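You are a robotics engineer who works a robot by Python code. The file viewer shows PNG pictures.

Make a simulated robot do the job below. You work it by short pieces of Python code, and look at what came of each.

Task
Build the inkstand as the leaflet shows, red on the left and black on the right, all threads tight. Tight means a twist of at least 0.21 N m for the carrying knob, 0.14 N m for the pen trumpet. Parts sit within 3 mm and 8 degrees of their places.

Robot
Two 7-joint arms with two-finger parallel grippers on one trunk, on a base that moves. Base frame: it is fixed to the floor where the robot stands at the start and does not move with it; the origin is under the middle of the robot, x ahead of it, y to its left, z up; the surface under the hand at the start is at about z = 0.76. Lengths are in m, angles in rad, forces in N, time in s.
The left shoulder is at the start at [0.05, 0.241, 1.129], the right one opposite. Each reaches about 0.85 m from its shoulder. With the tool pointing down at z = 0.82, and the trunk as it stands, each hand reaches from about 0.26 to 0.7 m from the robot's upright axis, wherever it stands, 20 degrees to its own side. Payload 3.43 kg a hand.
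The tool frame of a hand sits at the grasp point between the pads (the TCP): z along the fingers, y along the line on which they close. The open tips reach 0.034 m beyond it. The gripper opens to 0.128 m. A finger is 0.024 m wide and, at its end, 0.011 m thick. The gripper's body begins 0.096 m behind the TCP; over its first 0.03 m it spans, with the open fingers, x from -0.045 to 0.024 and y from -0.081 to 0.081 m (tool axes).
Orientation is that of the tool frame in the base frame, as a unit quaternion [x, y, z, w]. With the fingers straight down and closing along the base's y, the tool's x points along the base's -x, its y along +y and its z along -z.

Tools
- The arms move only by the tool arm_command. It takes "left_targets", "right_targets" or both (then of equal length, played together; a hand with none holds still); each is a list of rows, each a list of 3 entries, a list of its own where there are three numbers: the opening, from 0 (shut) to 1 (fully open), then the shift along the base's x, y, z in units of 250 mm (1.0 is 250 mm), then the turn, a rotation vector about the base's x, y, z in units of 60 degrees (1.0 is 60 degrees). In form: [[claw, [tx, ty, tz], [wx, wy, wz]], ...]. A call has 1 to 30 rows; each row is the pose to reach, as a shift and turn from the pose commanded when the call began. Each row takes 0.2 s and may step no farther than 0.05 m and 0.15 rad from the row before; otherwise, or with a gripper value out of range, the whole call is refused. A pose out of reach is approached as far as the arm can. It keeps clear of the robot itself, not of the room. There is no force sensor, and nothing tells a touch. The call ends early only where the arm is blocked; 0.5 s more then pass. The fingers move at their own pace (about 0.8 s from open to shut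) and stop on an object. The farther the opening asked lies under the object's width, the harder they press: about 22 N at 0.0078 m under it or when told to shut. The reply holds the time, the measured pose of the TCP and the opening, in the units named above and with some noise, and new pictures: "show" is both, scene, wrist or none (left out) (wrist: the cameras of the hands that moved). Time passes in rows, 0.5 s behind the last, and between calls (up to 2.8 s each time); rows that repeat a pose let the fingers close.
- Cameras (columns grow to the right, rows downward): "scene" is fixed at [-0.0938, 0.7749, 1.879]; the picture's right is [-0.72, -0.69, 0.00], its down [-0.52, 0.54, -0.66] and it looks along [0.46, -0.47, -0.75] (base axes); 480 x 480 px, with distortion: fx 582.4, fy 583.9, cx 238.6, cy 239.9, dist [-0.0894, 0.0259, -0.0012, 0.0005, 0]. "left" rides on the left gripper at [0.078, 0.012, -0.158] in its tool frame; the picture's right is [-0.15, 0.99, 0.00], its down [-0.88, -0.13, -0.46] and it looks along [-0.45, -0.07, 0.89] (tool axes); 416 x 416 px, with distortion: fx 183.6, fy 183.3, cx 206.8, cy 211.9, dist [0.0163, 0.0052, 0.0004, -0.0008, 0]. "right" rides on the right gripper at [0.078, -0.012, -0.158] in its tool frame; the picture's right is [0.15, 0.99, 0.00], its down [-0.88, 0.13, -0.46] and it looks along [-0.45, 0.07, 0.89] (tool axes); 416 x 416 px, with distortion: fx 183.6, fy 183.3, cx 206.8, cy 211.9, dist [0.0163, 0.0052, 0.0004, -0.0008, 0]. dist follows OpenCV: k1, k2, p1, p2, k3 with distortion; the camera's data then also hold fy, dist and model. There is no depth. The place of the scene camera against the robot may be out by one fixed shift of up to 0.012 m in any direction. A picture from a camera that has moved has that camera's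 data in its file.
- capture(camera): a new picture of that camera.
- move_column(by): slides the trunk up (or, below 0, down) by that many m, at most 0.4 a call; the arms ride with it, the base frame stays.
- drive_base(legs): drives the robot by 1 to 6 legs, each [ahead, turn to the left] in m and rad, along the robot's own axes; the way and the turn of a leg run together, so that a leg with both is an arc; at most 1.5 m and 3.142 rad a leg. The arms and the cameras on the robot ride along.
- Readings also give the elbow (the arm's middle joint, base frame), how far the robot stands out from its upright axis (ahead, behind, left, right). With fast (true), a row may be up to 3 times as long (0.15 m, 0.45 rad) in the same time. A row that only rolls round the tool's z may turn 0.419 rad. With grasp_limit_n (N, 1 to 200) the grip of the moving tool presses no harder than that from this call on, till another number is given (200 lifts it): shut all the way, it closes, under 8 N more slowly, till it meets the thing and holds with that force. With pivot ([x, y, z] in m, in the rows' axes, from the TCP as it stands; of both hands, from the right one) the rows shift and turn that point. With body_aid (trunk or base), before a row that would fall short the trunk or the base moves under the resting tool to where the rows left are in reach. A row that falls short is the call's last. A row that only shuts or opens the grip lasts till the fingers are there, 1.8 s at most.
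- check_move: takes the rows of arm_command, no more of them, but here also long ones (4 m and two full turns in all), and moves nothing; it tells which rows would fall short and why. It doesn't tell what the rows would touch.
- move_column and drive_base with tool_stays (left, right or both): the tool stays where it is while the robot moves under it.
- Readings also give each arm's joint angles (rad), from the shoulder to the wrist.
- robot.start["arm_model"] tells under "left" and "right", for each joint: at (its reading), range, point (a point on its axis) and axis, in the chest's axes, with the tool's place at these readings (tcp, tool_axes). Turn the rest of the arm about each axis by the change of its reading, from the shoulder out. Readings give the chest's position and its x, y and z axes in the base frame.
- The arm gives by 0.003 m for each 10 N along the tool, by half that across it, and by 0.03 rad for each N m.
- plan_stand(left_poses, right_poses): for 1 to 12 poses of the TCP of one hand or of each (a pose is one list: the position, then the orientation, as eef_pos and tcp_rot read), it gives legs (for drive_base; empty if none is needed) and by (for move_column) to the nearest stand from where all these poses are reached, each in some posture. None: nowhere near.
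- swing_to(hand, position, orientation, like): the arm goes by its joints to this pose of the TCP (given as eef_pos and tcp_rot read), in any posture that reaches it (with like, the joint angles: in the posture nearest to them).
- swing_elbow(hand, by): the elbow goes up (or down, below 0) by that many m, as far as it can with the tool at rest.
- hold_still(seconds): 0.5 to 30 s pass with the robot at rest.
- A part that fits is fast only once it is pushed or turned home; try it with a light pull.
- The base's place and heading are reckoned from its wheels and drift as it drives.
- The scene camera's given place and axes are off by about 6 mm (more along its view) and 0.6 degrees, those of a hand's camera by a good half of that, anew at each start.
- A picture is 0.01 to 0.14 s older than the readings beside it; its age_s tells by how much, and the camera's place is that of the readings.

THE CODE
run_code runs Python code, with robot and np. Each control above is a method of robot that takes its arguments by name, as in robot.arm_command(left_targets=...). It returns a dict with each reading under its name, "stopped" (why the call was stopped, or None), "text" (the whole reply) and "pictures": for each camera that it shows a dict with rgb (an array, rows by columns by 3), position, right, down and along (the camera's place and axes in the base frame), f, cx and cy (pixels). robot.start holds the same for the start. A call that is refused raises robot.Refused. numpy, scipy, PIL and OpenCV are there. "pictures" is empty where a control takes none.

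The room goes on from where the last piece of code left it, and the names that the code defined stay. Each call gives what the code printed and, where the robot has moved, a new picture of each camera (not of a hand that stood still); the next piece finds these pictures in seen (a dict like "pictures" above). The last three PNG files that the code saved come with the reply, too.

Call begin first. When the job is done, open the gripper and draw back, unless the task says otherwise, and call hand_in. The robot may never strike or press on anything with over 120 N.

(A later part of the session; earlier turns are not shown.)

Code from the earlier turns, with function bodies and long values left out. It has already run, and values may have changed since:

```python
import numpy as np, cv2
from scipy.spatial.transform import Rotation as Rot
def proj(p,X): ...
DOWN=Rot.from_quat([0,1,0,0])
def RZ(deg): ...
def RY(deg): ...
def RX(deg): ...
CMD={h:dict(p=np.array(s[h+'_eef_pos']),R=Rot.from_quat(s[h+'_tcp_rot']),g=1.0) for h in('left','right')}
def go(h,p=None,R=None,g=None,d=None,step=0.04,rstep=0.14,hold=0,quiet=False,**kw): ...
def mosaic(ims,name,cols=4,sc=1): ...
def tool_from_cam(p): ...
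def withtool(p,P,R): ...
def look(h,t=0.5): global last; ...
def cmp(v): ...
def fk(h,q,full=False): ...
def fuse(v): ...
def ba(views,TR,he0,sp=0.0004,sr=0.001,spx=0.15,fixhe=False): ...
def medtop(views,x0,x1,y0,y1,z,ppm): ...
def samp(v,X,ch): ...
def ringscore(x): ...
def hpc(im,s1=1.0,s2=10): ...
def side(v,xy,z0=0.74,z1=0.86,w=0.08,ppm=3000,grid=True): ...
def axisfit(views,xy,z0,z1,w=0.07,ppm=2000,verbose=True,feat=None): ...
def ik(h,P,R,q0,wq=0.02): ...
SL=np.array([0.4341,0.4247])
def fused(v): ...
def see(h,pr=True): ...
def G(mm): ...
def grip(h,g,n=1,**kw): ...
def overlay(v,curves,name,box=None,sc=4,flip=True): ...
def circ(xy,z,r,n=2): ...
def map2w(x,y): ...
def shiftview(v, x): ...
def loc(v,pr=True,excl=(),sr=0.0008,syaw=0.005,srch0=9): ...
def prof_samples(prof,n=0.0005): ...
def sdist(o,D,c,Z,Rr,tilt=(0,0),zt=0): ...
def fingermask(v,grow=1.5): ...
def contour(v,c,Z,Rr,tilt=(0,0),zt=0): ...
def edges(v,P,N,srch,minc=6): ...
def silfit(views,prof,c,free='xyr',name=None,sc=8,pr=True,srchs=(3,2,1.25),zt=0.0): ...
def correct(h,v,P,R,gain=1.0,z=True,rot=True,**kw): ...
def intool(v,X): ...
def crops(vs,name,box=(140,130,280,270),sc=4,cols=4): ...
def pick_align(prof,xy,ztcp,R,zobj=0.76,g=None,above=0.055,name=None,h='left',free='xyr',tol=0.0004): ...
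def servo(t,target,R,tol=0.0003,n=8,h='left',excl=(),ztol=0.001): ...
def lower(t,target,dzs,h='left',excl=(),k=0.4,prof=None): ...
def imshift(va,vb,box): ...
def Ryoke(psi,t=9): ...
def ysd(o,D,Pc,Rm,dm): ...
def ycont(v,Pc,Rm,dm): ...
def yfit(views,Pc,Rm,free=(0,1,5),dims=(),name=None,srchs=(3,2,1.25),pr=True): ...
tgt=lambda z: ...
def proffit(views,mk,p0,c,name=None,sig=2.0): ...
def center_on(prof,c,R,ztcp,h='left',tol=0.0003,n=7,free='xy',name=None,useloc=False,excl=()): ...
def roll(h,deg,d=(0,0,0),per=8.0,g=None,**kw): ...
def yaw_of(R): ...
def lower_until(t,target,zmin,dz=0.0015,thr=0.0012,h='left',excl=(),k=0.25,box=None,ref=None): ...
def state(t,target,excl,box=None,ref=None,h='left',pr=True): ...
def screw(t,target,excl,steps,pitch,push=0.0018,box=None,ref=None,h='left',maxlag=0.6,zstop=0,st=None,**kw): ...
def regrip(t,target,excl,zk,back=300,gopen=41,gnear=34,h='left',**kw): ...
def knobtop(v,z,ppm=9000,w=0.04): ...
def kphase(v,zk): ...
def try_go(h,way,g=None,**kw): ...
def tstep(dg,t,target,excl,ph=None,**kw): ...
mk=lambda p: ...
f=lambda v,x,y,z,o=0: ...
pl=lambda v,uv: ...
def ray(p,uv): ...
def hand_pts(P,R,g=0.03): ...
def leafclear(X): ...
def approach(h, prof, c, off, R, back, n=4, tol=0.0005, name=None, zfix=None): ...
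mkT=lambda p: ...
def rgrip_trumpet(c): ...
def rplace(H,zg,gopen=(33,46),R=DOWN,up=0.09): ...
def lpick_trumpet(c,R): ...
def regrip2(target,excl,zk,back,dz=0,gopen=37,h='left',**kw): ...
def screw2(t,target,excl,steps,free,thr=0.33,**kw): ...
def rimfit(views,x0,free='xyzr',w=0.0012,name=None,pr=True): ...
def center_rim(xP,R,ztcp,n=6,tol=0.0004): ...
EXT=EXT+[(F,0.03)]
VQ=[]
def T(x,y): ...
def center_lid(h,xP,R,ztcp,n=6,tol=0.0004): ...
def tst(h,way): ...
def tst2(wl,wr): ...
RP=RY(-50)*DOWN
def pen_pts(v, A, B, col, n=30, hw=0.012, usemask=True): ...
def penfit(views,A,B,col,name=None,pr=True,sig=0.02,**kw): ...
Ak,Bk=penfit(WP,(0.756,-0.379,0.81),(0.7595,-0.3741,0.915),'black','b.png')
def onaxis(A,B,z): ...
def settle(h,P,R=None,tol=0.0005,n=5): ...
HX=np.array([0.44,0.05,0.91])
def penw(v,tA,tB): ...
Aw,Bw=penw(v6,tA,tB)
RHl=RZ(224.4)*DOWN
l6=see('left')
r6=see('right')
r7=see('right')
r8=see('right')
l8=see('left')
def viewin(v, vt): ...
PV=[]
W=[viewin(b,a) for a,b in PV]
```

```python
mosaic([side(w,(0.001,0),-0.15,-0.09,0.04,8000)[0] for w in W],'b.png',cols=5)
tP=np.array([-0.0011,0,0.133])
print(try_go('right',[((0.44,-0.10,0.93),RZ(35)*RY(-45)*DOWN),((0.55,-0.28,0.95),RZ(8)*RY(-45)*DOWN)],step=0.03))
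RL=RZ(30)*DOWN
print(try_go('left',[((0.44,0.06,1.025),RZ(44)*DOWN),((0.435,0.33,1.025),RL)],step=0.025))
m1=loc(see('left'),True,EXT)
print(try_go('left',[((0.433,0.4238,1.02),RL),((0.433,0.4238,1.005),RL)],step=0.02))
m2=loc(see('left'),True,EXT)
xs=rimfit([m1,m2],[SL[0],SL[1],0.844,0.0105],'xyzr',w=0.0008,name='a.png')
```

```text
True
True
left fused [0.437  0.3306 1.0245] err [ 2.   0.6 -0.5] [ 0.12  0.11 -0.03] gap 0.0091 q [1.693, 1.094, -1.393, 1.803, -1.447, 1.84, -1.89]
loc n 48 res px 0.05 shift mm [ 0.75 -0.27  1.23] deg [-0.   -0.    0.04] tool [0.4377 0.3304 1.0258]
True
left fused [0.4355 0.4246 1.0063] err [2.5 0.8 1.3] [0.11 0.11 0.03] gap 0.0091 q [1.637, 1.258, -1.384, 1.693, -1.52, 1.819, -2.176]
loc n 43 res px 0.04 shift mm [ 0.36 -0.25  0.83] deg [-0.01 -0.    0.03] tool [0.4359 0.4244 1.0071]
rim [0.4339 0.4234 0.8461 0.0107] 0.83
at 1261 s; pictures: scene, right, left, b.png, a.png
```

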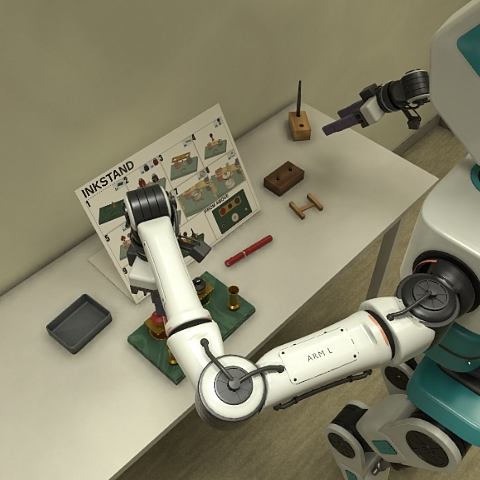

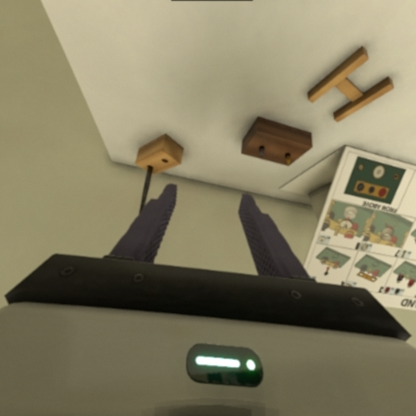

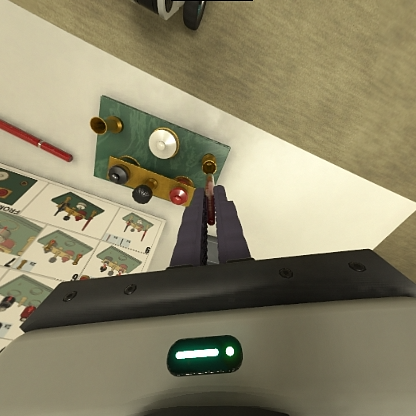

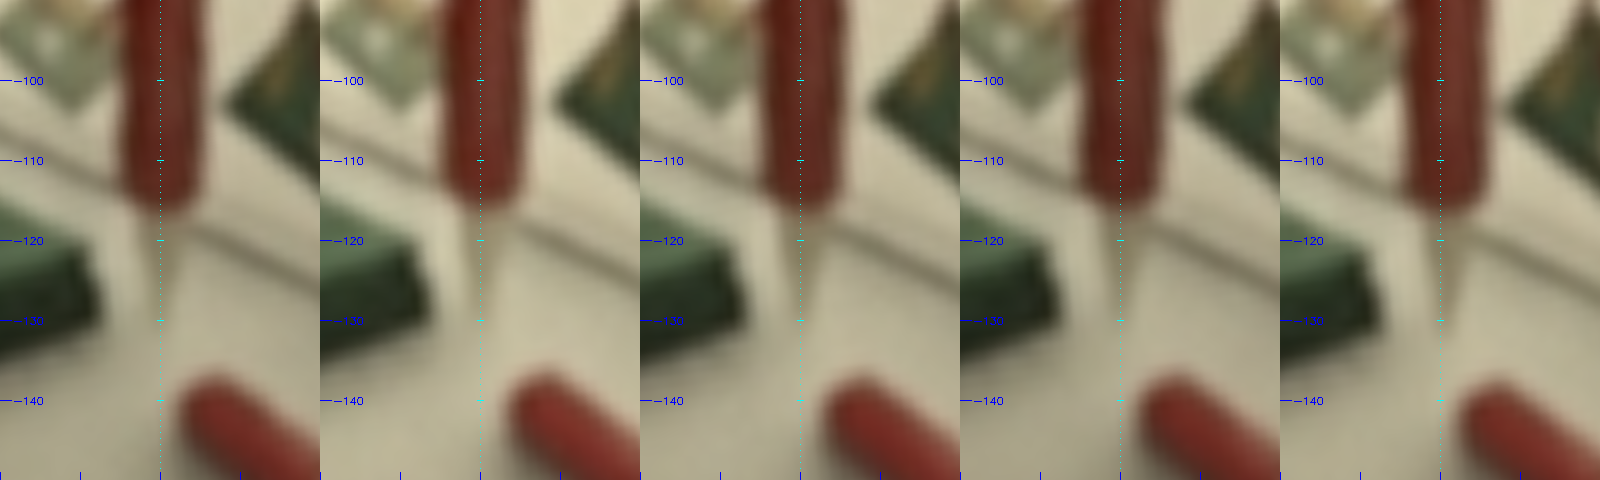

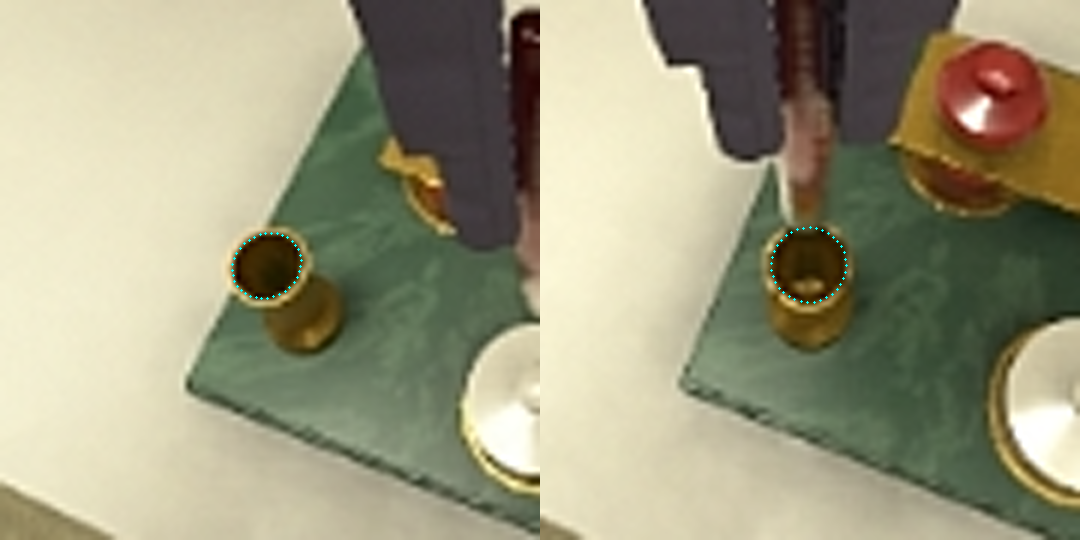

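```python
tP=np.array([-0.0011,0,0.132]); TS=np.array([0.4341,0.4236])
v=servo(tP,np.r_[TS,0.853],RL,excl=EXT,tol=0.0005,n=6)
out=lower_until(tP,TS,0.812,dz=0.003,thr=0.0016,excl=EXT,box=(205,205,217,228),k=0.3)
crops([v,out[len(out)//2],out[-1]],'a.png',box=(170,140,250,240),sc=6)
```

```text
servo e mm [ 2.55  1.53 22.14] rot [0.11 0.11 0.02]
  servo e mm [-0.68  0.47  0.84] rot [0.06 0.1  0.05]
  servo e mm [ 0.22 -0.3   0.84] rot [ 0.06  0.06 -0.01]
  z 0.8509 xy e [0.65 0.13] tool-cmd [3.  0.7 1.3] [0.1  0.12 0.02] gap 0.0091 slip [-0.01  0.03  1.  ]
  z 0.8478 xy e [0.68 0.24] tool-cmd [3.2 0.9 1.2] [0.07 0.1  0.01] gap 0.0091 slip [-0.01  0.03  1.  ]
  z 0.8454 xy e [0.6  0.15] tool-cmd [3.2 0.9 1.8] [0.09 0.04 0.02] gap 0.0091 slip [-0.01  0.03  1.  ]
  z 0.842 xy e [-0.41  0.06] tool-cmd [2.4 0.8 1.4] [0.09 0.06 0.05] gap 0.0091 slip [-0.01  0.02  1.  ]
  z 0.8388 xy e [-0.17 -0.1 ] tool-cmd [2.6 0.7 1.2] [0.07 0.11 0.03] gap 0.0091 slip [-0.01  0.03  1.  ]
  z 0.8356 xy e [-0.27 -0.04] tool-cmd [2.3 0.7 0.9] [0.09 0.02 0.03] gap 0.0091 slip [-0.01  0.03  1.  ]
  z 0.8327 xy e [-0.1  -0.01] tool-cmd [2.5 0.7 1.1] [0.09 0.09 0.03] gap 0.0091 slip [-0.01  0.02  1.  ]
  z 0.8298 xy e [ 0.06 -0.08] tool-cmd [2.6 0.6 1.2] [0.09 0.07 0.01] gap 0.0091 slip [-0.    0.03  1.  ]
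  z 0.8266 xy e [ 0.08 -0.04] tool-cmd [2.7 0.7 1. ] [0.07 0.08 0.04] gap 0.0091 slip [-0.    0.03  1.  ]
  z 0.8237 xy e [-0.25  0.42] tool-cmd [2.4 1.1 1.1] [0.09 0.11 0.05] gap 0.0091 slip [-0.    0.03  1.  ]
  z 0.8206 xy e [-0.04  0.31] tool-cmd [2.4 1.1 1. ] [ 0.08  0.05 -0.  ] gap 0.0091 slip [-0.    0.03  1.  ]
  z 0.8174 xy e [-0.03  0.38] tool-cmd [2.6 1.3 0.8] [0.07 0.12 0.03] gap 0.0091 slip [-0.    0.04  1.  ]
  z 0.8141 xy e [ 0.69 -0.14] tool-cmd [3.2 0.9 0.5] [0.07 0.08 0.06] gap 0.0091 slip [-0.    0.03  0.99]
at 1280 s; pictures: scene, left, a.png
```

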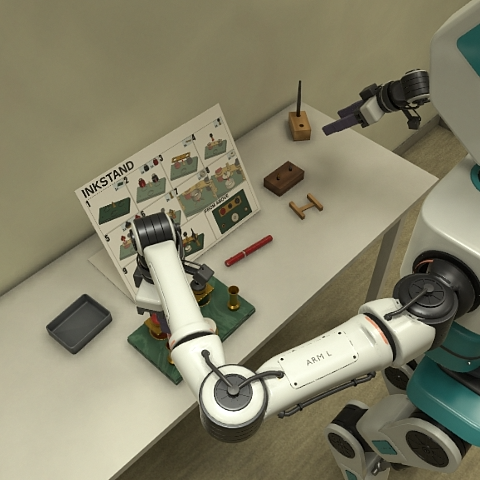

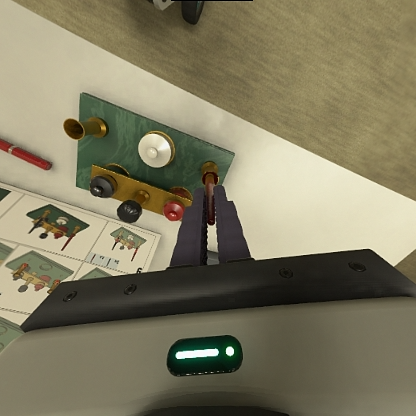

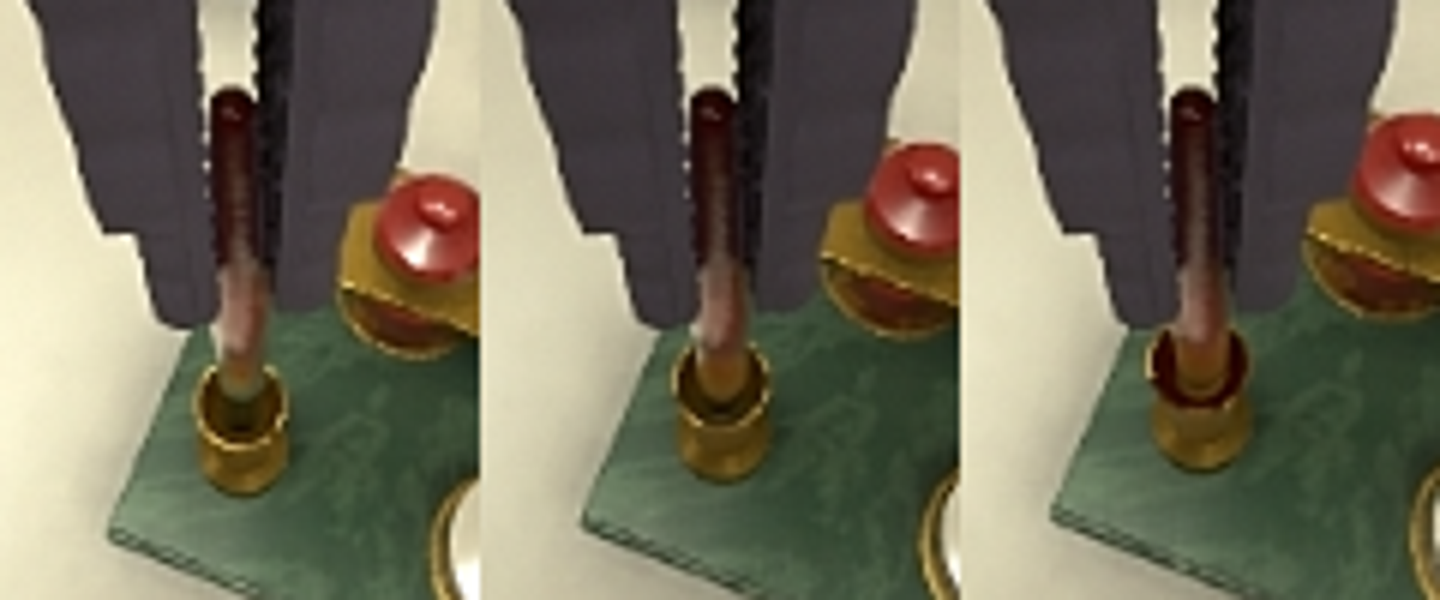

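```python
out=lower_until(tP,TS,0.783,dz=0.0015,thr=0.0012,excl=EXT,box=(205,205,217,228),k=0.25)
crops([out[0],out[len(out)//2],out[-1]],'a.png',box=(170,140,250,240),sc=6)
```

```text
z 0.8127 xy e [-0.12  0.14] tool-cmd [2.5 1.2 0.6] [0.07 0.04 0.05] gap 0.0091 slip [-0.02  0.01  1.  ]
  z 0.8111 xy e [0.02 0.07] tool-cmd [2.7 1.1 0.5] [0.09 0.09 0.03] gap 0.0091 slip [-0.02  0.    1.  ]
  z 0.8096 xy e [-0.05  0.04] tool-cmd [2.6 1.  0.5] [0.11 0.06 0.05] gap 0.0091 slip [-0.02 -0.01  1.  ]
  z 0.808 xy e [0.02 0.03] tool-cmd [2.6 1.  0.4] [0.12 0.05 0.03] gap 0.0091 slip [-0.02 -0.02  1.  ]
  z 0.8071 xy e [0.03 0.07] tool-cmd [2.7 1.2 1. ] [0.07 0.08 0.04] gap 0.0091 slip [-0.02 -0.02  1.  ]
  z 0.8054 xy e [0.08 0.02] tool-cmd [2.8 1.1 0.7] [0.09 0.11 0.02] gap 0.0091 slip [-0.02 -0.01  1.  ]
  z 0.8038 xy e [ 0.19 -0.02] tool-cmd [2.8 1.1 0.7] [ 0.07  0.06 -0.01] gap 0.0091 slip [-0.02 -0.02  1.  ]
  z 0.8021 xy e [ 0.27 -0.11] tool-cmd [3.  1.  0.5] [0.08 0.07 0.01] gap 0.0091 slip [-0.02 -0.02  1.  ]
  z 0.8011 xy e [ 0.26 -0.11] tool-cmd [2.9 1.  1. ] [0.08 0.02 0.  ] gap 0.0091 slip [-0.02 -0.01  1.  ]
  z 0.799 xy e [ 0.27 -0.16] tool-cmd [3.1 0.8 0.4] [0.12 0.04 0.01] gap 0.0091 slip [-0.02 -0.02  1.  ]
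  z 0.798 xy e [ 0.22 -0.08] tool-cmd [3.2 0.9 0.9] [0.09 0.09 0.03] gap 0.0091 slip [-0.02 -0.02  1.  ]
  z 0.7968 xy e [ 0.38 -0.09] tool-cmd [2.9 0.5 1.1] [ 0.28 -0.11  0.03] gap 0.0091 slip [-0.02 -0.05  0.99]
  z 0.7969 xy e [ 0.27 -0.14] tool-cmd [3.1 0.6 2.8] [ 0.18 -0.03  0.04] gap 0.0091 slip [-0.03 -0.1   0.99]
contact
at 1293 s; pictures: scene, left, a.png
```

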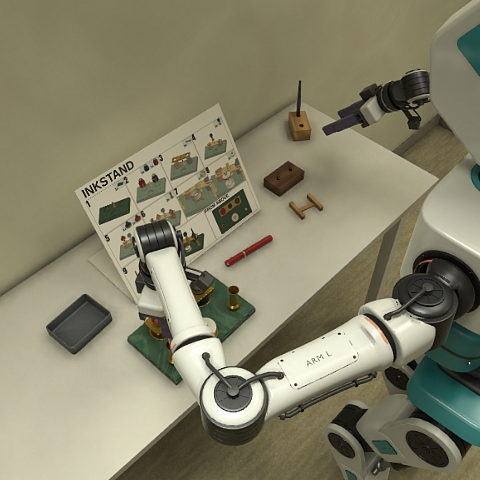

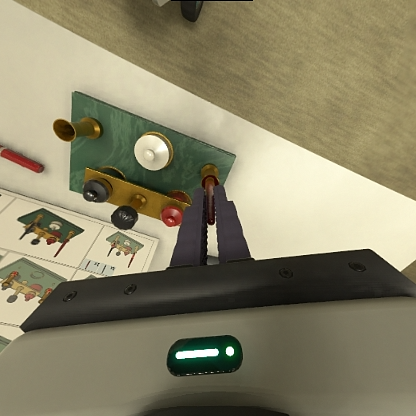

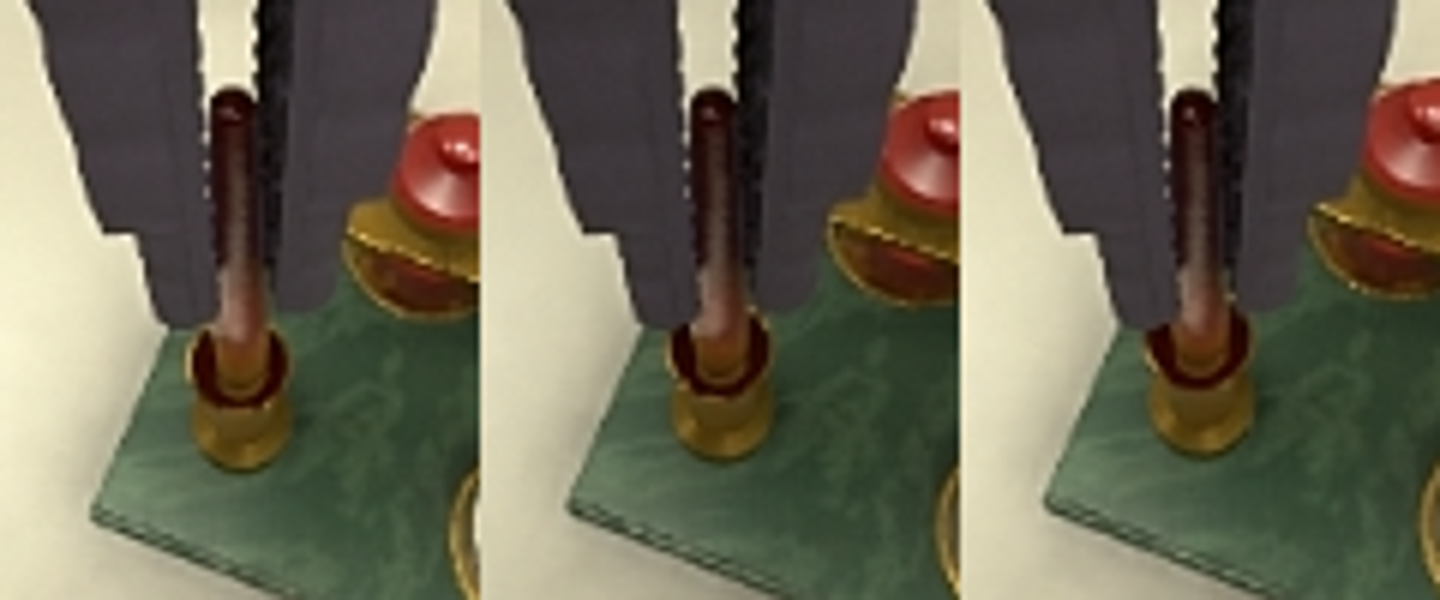

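```python
go('left',d=[0,0,0.0016],quiet=True)
grip('left',G(13)); grip('left',G(22)); grip('left',G(48))
n1=loc(see('left'),True,EXT)
go('left',d=[0,0,0.085],step=0.01,quiet=True)
n2=loc(see('left'),True,EXT)
print(try_go('left',[((0.40,0.40,1.03),RZ(20)*RY(-10)*DOWN),((0.385,0.40,0.98),RZ(10)*RY(-25)*DOWN)],G(70),step=0.02))
n3=loc(see('left'),True,EXT)
mosaic([overlay(n,[],None,box=(140,120,280,270),sc=3.5) for n in(n1,n2,n3)],'a.png',cols=3)
```

```text
gap 0.0148
gap 0.0216
gap 0.0478
left fused [0.4321 0.4221 0.9284] err [1.8 0.2 0.7] [-0.17  0.36  0.  ] gap 0.0478 q [1.478, 1.292, -1.438, 1.738, -1.583, 1.623, -2.175]
loc n 47 res px 0.05 shift mm [ 0.86  0.54 -0.28] deg [0.01 0.01 0.03] tool [0.4329 0.4227 0.9281]
left fused [0.432  0.4221 1.0138] err [1.8 0.2 1.1] [-0.19  0.38 -0.  ] gap 0.0478 q [1.614, 1.255, -1.332, 1.696, -1.515, 1.854, -2.168]
loc n 54 res px 0.06 shift mm [0.44 0.67 0.67] deg [-0.   -0.    0.02] tool [0.4325 0.4228 1.0145]
True
left fused [0.3874 0.4008 0.9808] err [2.4 0.8 0.8] [ 0.11  0.1  -0.33] gap 0.0698 q [1.501, 1.66, -1.333, 2.318, -1.775, 1.398, -2.299]
loc n 39 res px 0.05 shift mm [-0.33 -0.09  0.98] deg [-0.01 -0.    0.07] tool [0.387  0.4007 0.9818]
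at 1302 s; pictures: scene, left, a.png
```

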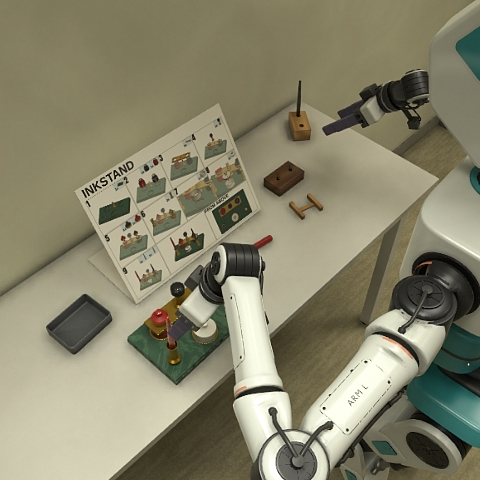

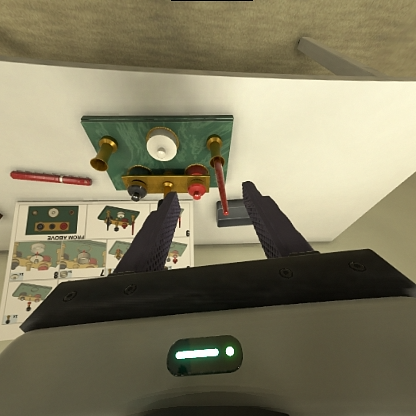

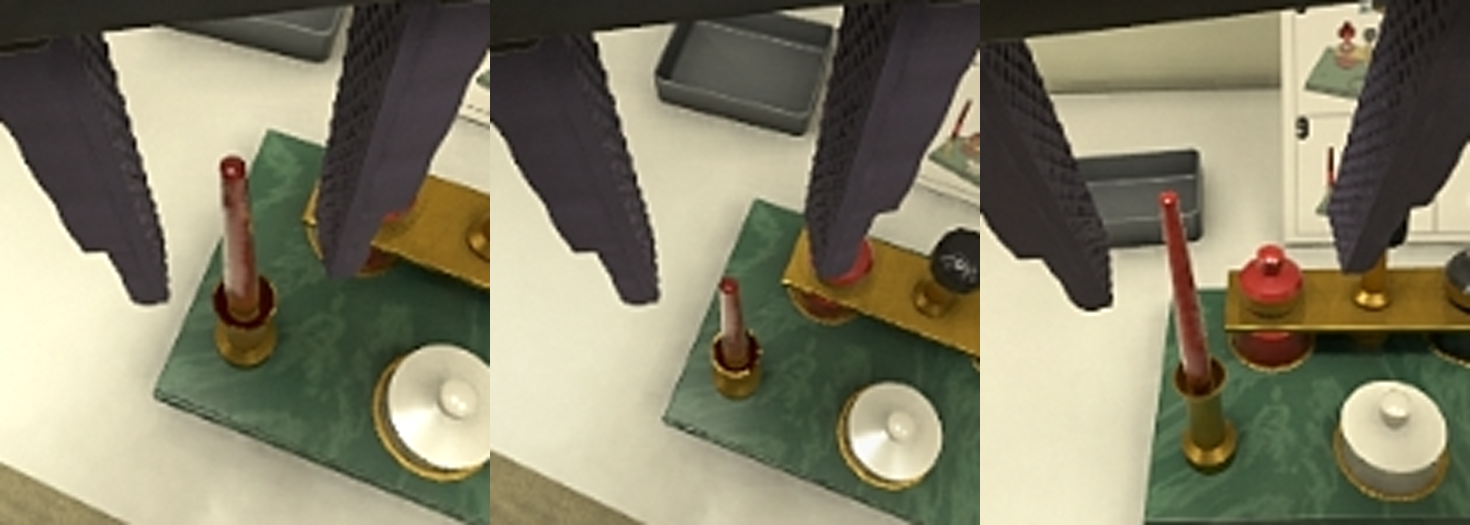

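```python
print(try_go('left',[((0.385,0.39,1.03),RZ(15)*RY(-15)*DOWN),((0.43,0.28,1.04),RZ(50)*DOWN),((0.46,0.20,1.04),RZ(130)*DOWN)],G(30),step=0.025))
print(try_go('left',[((0.47,0.17,1.06),RZ(224.4)*DOWN)],step=0.025))
print(try_go('right',[((0.66,-0.30,0.91),RZ(-15)*RY(-45)*DOWN),((0.725,-0.305,0.885),RZ(-45)*RY(-35)*DOWN)],G(70),step=0.02))
k1=see('right')
RPk=RX(-0.8)*RP
print(try_go('right',[((0.685,-0.35,0.885),RZ(-15)*RY(-45)*DOWN),((0.69,-0.377,0.865),RPk)],G(40),step=0.02))
k2=see('right')
Ak,Bk=penfit([VQ[3],VQ[4],k1,k2],Ak,Bk,'black','a.png')
```

```text
True
True
True
right fused [ 0.7249 -0.3056  0.8853] err [-0.1 -0.6  0.3] [-0.23  0.54 -0.32] gap 0.0695 q [1.501, 0.288, -1.728, 0.705, -2.082, 1.236, -1.785]
True
right fused [ 0.6899 -0.3777  0.8653] err [-0.1 -0.7  0.3] [-0.44 -0.08 -0.6 ] gap 0.0442 q [1.496, 0.925, -1.899, 1.381, -2.36, 0.513, -2.093]
black [ 0.7578 -0.377   0.81  ] [ 0.7605 -0.3743  0.915 ] lean deg [1.5 1.5] n [30, 29, 30, 30] res 0.2
at 1314 s; pictures: scene, right, left, a.png
```

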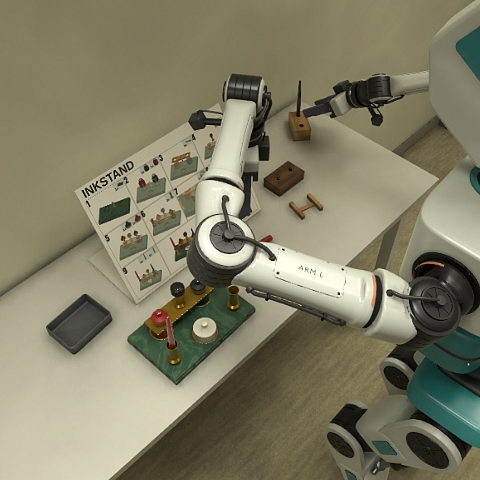

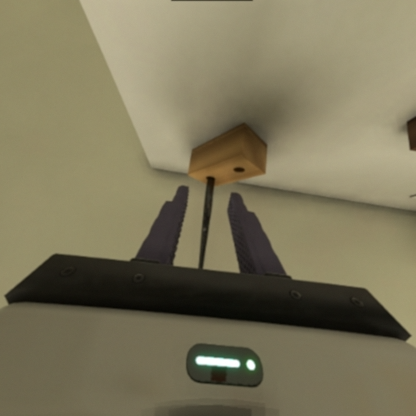

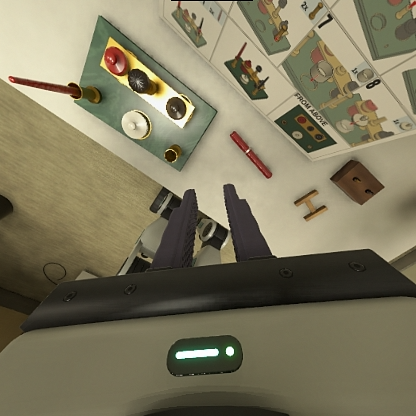

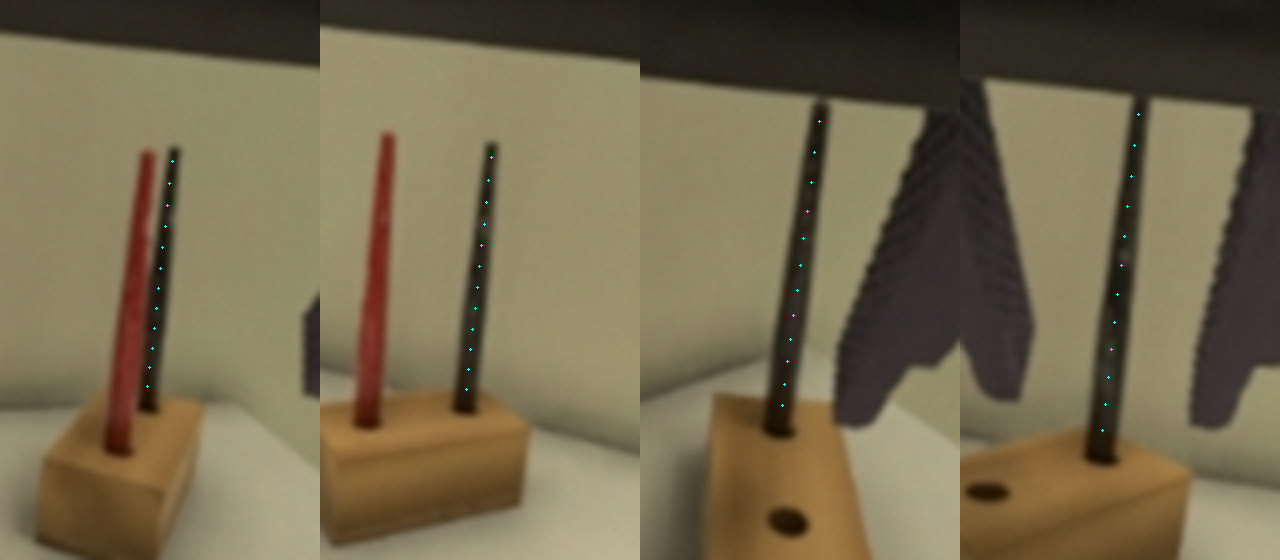

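```python
Gk=onaxis(Ak,Bk,0.828); Pk=Gk-RPk.apply([0,0,0.018]); print(Gk,Pk)
print(try_go('right',[(Pk+[-0.028,0,0.004],RPk)],G(28),step=0.01))
v=settle('right',Pk+[-0.028,0,0.004],tol=0.0007,n=4)
A_,B_=penfit([v],Ak,Bk,'black',sig=0.002); print(onaxis(A_,B_,0.828))
if abs(onaxis(A_,B_,0.828)[1]-Gk[1])<0.001 and try_go('right',[(CMD['right']['p']+[0.028,0,-0.004],RPk)],step=0.006):
    v0=settle('right',Pk,tol=0.0007,n=5)
    grip('right',0.0,grasp_limit_n=15)
    v1=see('right')
    crops([v,v0,v1],'a.png',box=(150,130,270,280),sc=4)
```

```text
[ 0.7582 -0.3765  0.828 ] [ 0.7444 -0.3763  0.8396]
True
  e [-0.91  0.27  0.08] [-0.37 -0.03 -0.51]
  e [-0.52 -1.31 -0.24] [-0.41 -0.06 -0.56]
  e [ 0.61 -0.3   0.08] [-0.36 -0.01 -0.55]
black [ 0.7578 -0.3764  0.81  ] [ 0.7605 -0.374   0.915 ] lean deg [1.5 1.3] n [25] res 0.05
[ 0.7582 -0.376   0.828 ]
  e [ 0.97 -0.17  0.35] [-0.38 -0.04 -0.55]
  e [ 0.9  -0.37  0.35] [-0.4  -0.02 -0.58]
  e [-0.63  1.04 -0.6 ] [-0.38 -0.03 -0.54]
  e [-1.   -0.59 -0.07] [-0.43 -0.04 -0.6 ]
  e [ 0.75 -0.02 -0.6 ] [-0.42 -0.07 -0.53]
gap 0.0109
right fused [ 0.745  -0.3764  0.839 ] err [-0.1 -0.6 -0.6] [-0.53  0.18 -0.49] gap 0.0109 q [1.45, 0.703, -1.953, 1.002, -2.084, 0.368, -2.314]
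at 1325 s; pictures: scene, right, a.png
```

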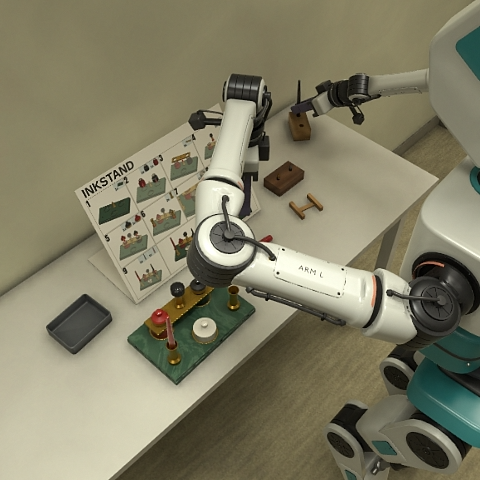

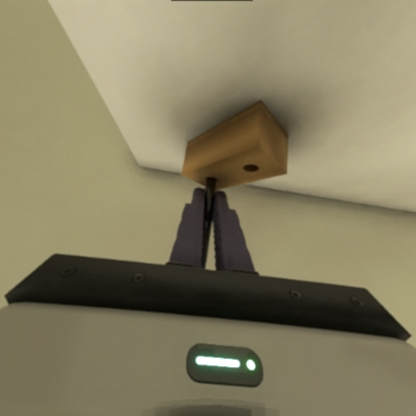

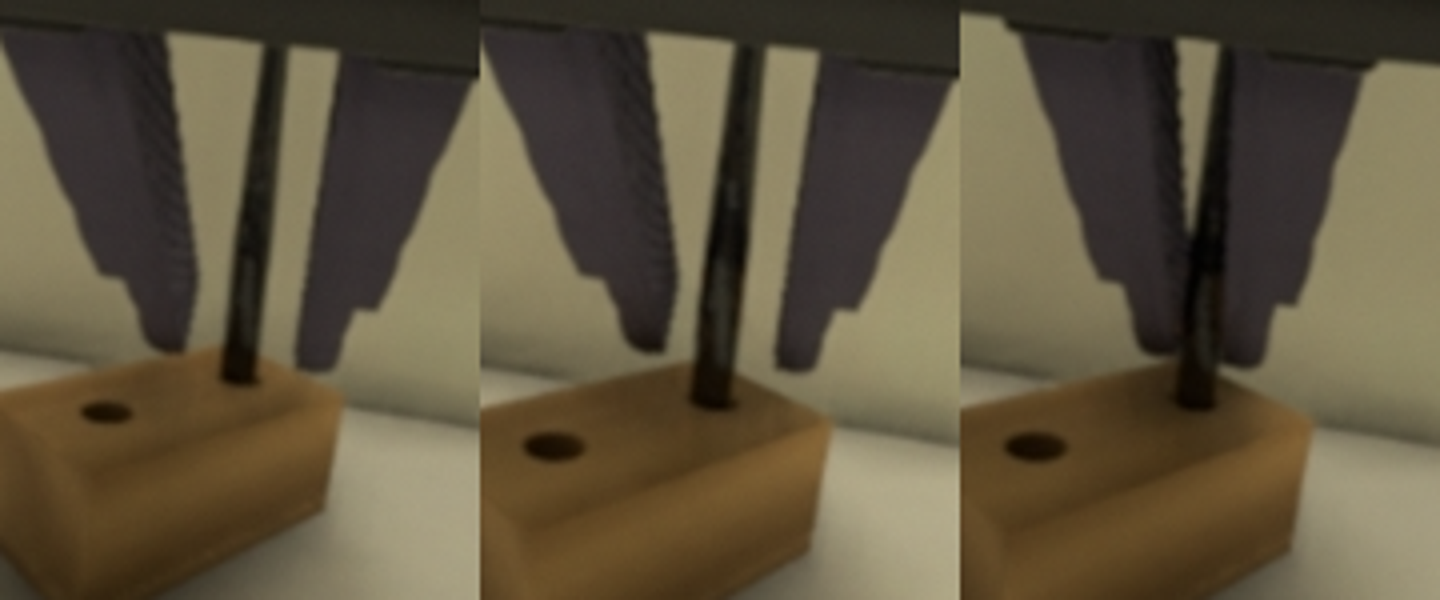

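```python
tA=intool(v1,onaxis(Ak,Bk,0.765)); tB=intool(v1,onaxis(Ak,Bk,0.921)); print(tA,tB); tA[1]=0;tB[1]=0
ax=(Bk-Ak)/np.linalg.norm(Bk-Ak)
print(try_go('right',[(CMD['right']['p']+ax*0.014,RPk)],step=0.003)); v2=see('right')
print(try_go('right',[(CMD['right']['p']+ax*0.018,RPk)],step=0.004)); v3_=see('right')
print(try_go('right',[(CMD['right']['p']+[0,0,0.03],RPk)],step=0.006)); v4=see('right')
crops([v1,v2,v3_,v4],'a.png',box=(175,90,300,230),sc=3)
```

```text
[0.0491 0.0001 0.0566] [-0.0727  0.0005 -0.041 ]
True
right fused [ 0.745  -0.3758  0.8537] err [-0.4 -0.4  0.1] [-0.5   0.15 -0.46] gap 0.0109 q [1.48, 0.717, -1.953, 1.03, -2.065, 0.393, -2.332]
True
right fused [ 0.745  -0.3764  0.8719] err [-0.9 -1.5  0.3] [-0.53  0.2  -0.51] gap 0.0109 q [1.518, 0.738, -1.95, 1.066, -2.044, 0.428, -2.353]
True
right fused [ 0.7455 -0.3756  0.9016] err [-0.4 -0.7 -0. ] [-0.49  0.18 -0.48] gap 0.0109 q [1.576, 0.761, -1.941, 1.108, -1.993, 0.48, -2.403]
at 1331 s; pictures: scene, right, a.png
```

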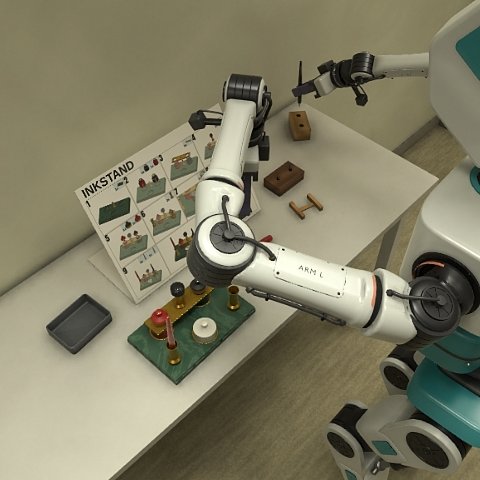

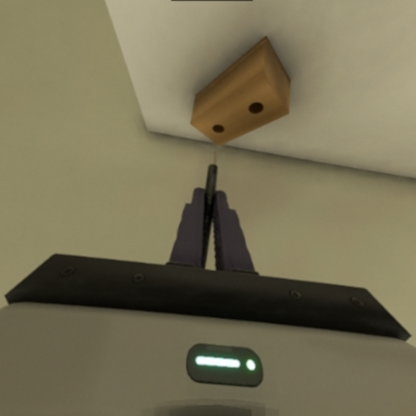

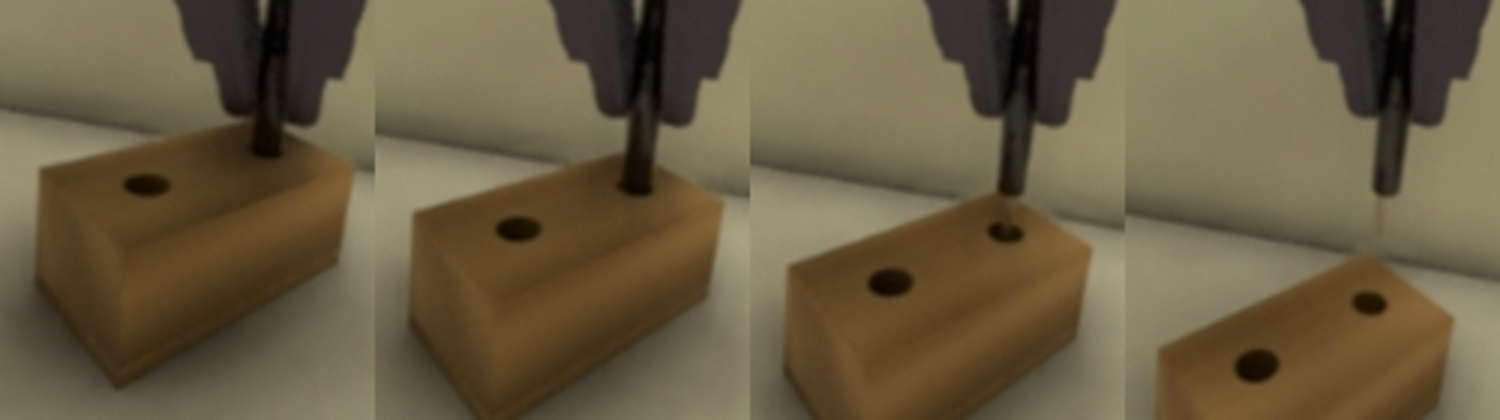

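```python
RH=RZ(45)*RY(-48.7)*DOWN; PH=HX-RH.apply([0,0,0.018])
ok=try_go('right',[((0.66,-0.34,0.93),RY(-49)*DOWN),((0.58,-0.25,0.95),RZ(12)*RY(-49)*DOWN),((0.48,-0.08,0.94),RZ(35)*RY(-48.7)*DOWN),(PH,RH)],step=0.025); print(ok)
if ok:
    v6=see('right'); Aw,Bw=penw(v6,tA,tB)
    d=(Bw-Aw)/np.linalg.norm(Bw-Aw); dR=Rot.from_rotvec(np.cross(d,[0,0,1])); print(np.degrees(dR.as_rotvec()))
    Rn=dR*CMD['right']['R']; Gp=CMD['right']['p']+CMD['right']['R'].apply([0,0,0.018])
    go('right',Gp-Rn.apply([0,0,0.018]),Rn,quiet=True)
    v6=see('right'); Aw,Bw=penw(v6,tA,tB); print(Aw,Bw)
    print(try_go('left',[((0.47,0.17,1.03),RZ(150)*DOWN),((0.45,0.15,1.02),RZ(140)*DOWN)],G(30),step=0.02)); l2=see('left')
    Gw=onaxis(Aw,Bw,0.95)
    print(try_go('left',[((0.47,0.16,1.06),RHl),((0.47,0.10,1.06),RHl),(np.r_[Gw[:2],1.056],RHl)],G(30),step=0.02))
    l3=see('left')
    ims=[]
    for w in(l2,l3):
        u=np.round(proj(w,Gw)).astype(int); u=np.clip(u,62,350)
        ims.append(overlay(w,[Aw+(Bw-Aw)*np.linspace(0,1,12)[:,None]],None,box=(u[0]-60,u[1]-60,u[0]+60,u[1]+60),sc=6))
    mosaic(ims,'a.png',cols=2)
```

```text
True
right fused [0.4303 0.0405 0.9223] err [-0.1  0.1  0.4] [-0.41 -0.16 -0.4 ] gap 0.0109 q [1.501, 0.522, -1.778, 2.22, -2.569, 1.007, -1.902]
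[ 2.2356 -1.6937  0.    ]
right fused [0.4299 0.039  0.9216] err [-0.2 -1.   0.4] [-0.6   0.08 -0.41] gap 0.0109 q [1.543, 0.531, -1.855, 2.236, -2.663, 0.958, -1.803]
[0.4392 0.0482 0.8478] [0.4398 0.0487 1.0039]
True
left fused [0.4516 0.1508 1.0204] err [1.6 0.8 0.4] [ 0.05 -0.13 -0.29] gap 0.0301 q [1.792, 0.637, -1.527, 1.742, -1.367, 1.712, 0.421]
True
left fused [0.4408 0.0498 1.0554] err [ 1.1  1.2 -0.6] [-0.03 -0.1  -0.19] gap 0.0301 q [1.916, 0.344, -1.571, 1.585, -1.244, 1.681, 2.03]
at 1345 s; pictures: scene, right, left, a.png
```

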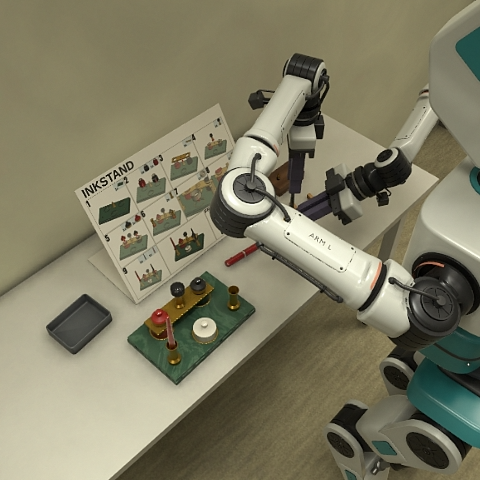

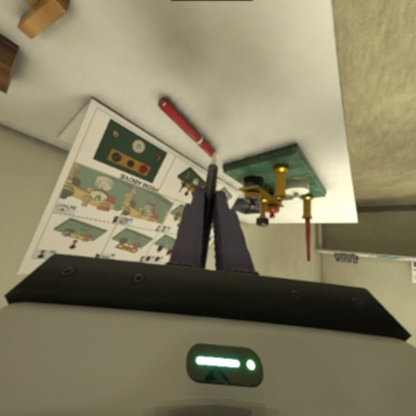

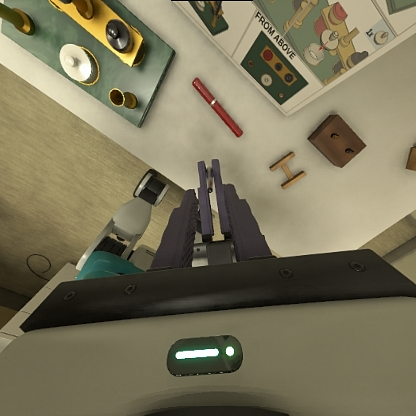

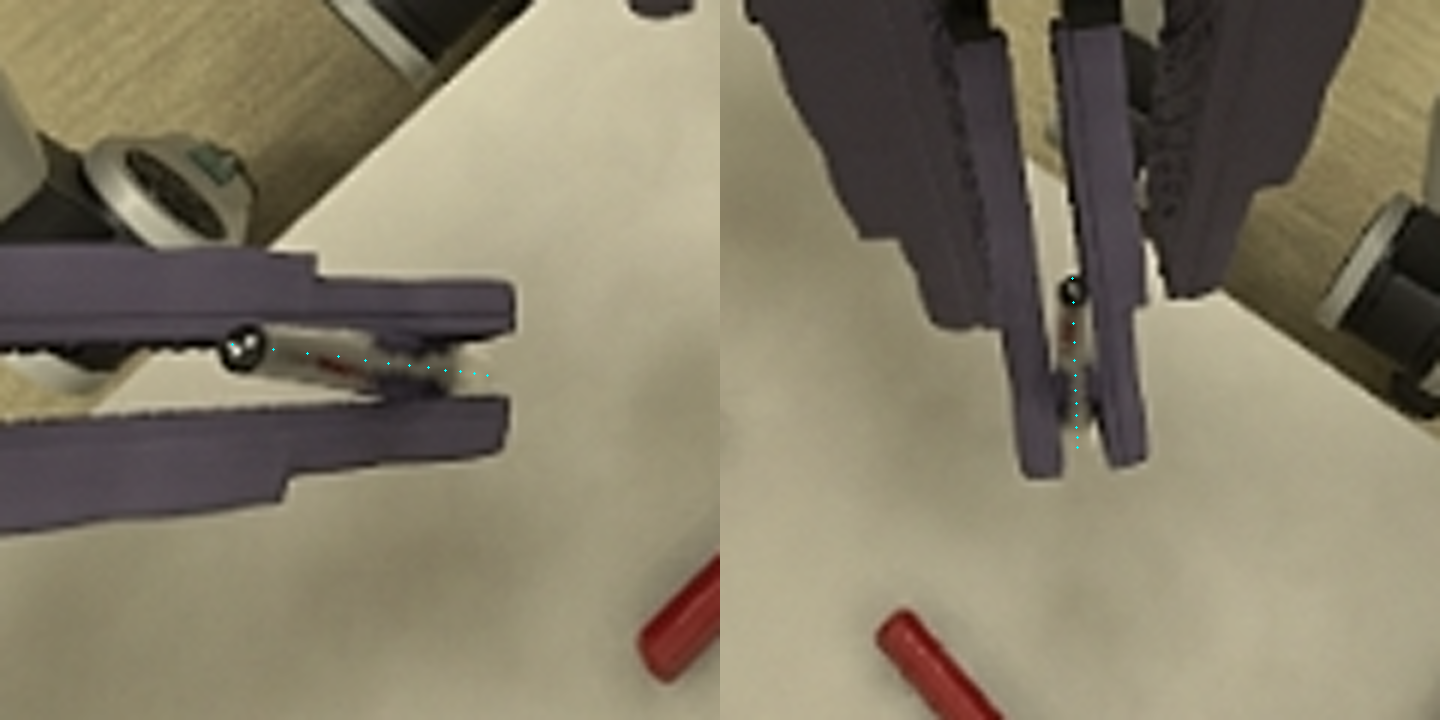

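```python
TG=onaxis(Aw,Bw,0.95)[:2]+[0.0006,0.0004]; print(TG)
print(try_go('left',[(CMD['left']['p']+[-0.0006,-0.0008,-0.045],RHl)],step=0.008))
l4=settle('left',np.r_[TG,1.01],tol=0.0008,n=3)
print(try_go('left',[(CMD['left']['p']+[0,0,-0.029],RHl)],step=0.006))
l5=settle('left',np.r_[TG,0.981],tol=0.0008,n=5)
print(intool(l5,np.r_[TG,0.95]))
grip('left',G(16),grasp_limit_n=18)
grip('left',0.0)
l6=see('left'); r6=see('right')
mosaic([overlay(l5,[Aw+(Bw-Aw)*np.linspace(0,1,12)[:,None]],None,box=(150,120,270,280),sc=4),overlay(l6,[],None,box=(150,120,270,280),sc=4),overlay(r6,[],None,box=(150,120,270,280),sc=4)],'a.png',cols=3)
```

```text
[0.4402 0.049 ]
True
  e [-0.13 -0.35  0.94] [-0.02 -0.14 -0.24]
  e [ 1.14 -1.15  0.73] [-0.03 -0.17 -0.19]
  e [ 0.81 -0.41  0.14] [-0.03 -0.17 -0.18]
True
  e [-0.02  0.06  0.28] [ 0.   -0.17 -0.19]
[-0.0001 -0.      0.0313]
gap 0.0157
gap 0.0088
left fused [0.4405 0.049  0.9813] err [2.  0.4 0.3] [-0.07 -0.2  -0.25] gap 0.0088 q [1.801, 0.365, -1.648, 1.672, -1.36, 1.553, 2.068]
right fused [0.4296 0.0387 0.9211] err [-0.5 -1.3 -0.1] [-0.26 -0.26 -0.38] gap 0.0109 q [1.538, 0.534, -1.854, 2.241, -2.677, 0.958, -1.799]
at 1353 s; pictures: scene, left, a.png
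```

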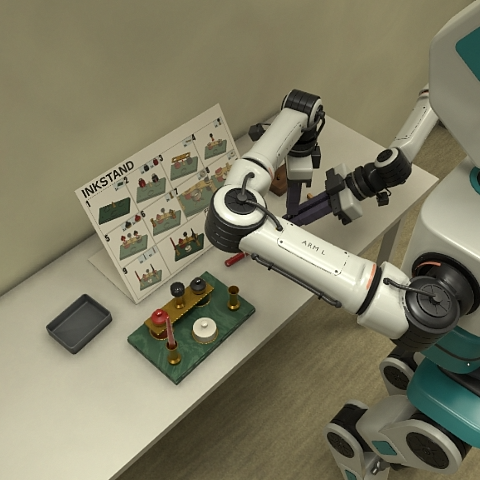

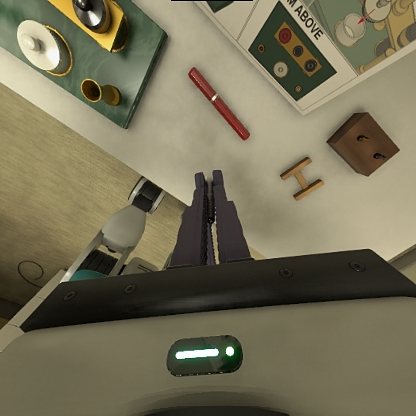

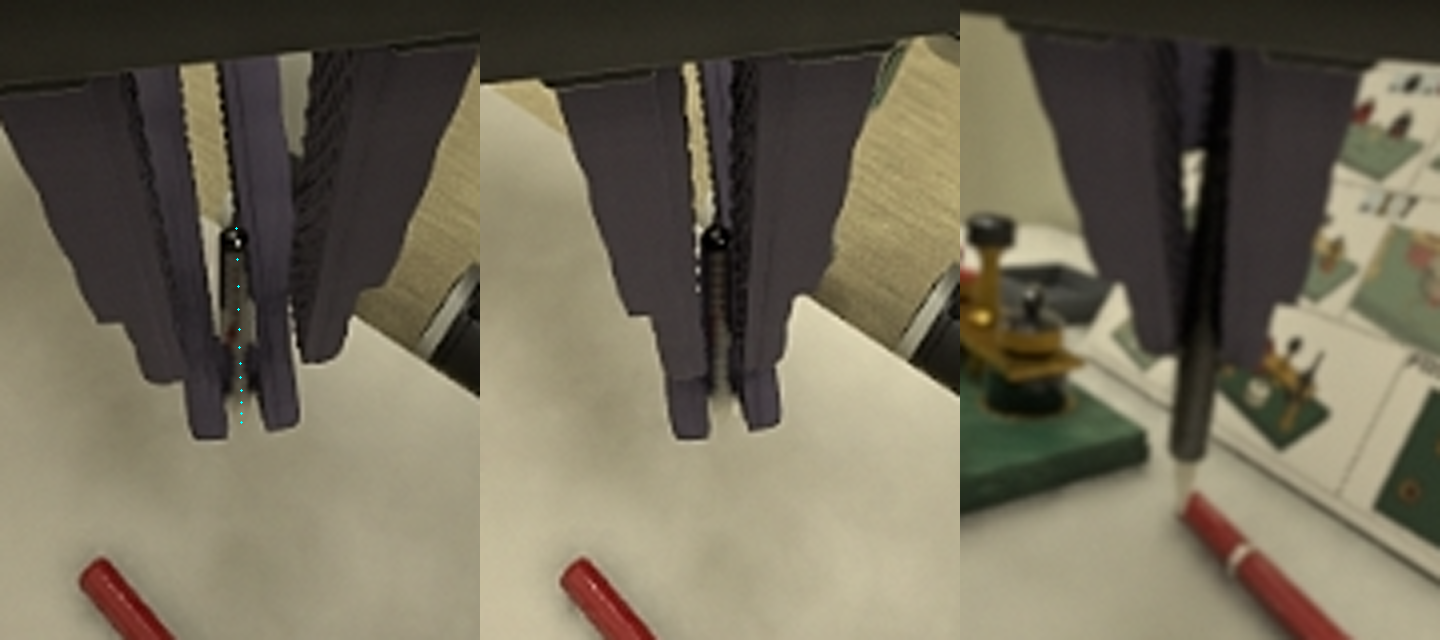

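```python
grip('right',G(16)); grip('right',G(40))
ok=try_go('right',[(CMD['right']['p']+[-0.03,-0.03,-0.003],RZ(45)*RY(-50)*DOWN),(CMD['right']['p']+[-0.035,-0.045,-0.013],RZ(47)*RY(-48)*DOWN)],G(70),step=0.01); print(ok)
if ok:
    PV=[]
    for dg in(0,-45,-45,-45,-45):
        if dg: roll('left',dg)
        a=see('left',False); b=see('right',False); PV.append((a,b))
    print(a['rd']['left_finger_gap'])
    W=[viewin(b,a) for a,b in PV]
    Ai,Bi=penfit(W,(0,0,-0.112),(0,0,-0.04),'black',hw=0.010,usemask=False,name='a.png')
    mosaic([side(w,Ai[:2],-0.15,-0.09,0.04,8000)[0] for w in W],'b.png',cols=5)
```

```text
gap 0.0179
gap 0.04
True
0.0087
black [ 0.0009  0.0002 -0.112 ] [-0.0005  0.0003 -0.04  ] lean deg [-1.1  0.1] n [30, 30, 30, 30, 30] res 0.35
at 1368 s; pictures: scene, right, left, a.png, b.png
```

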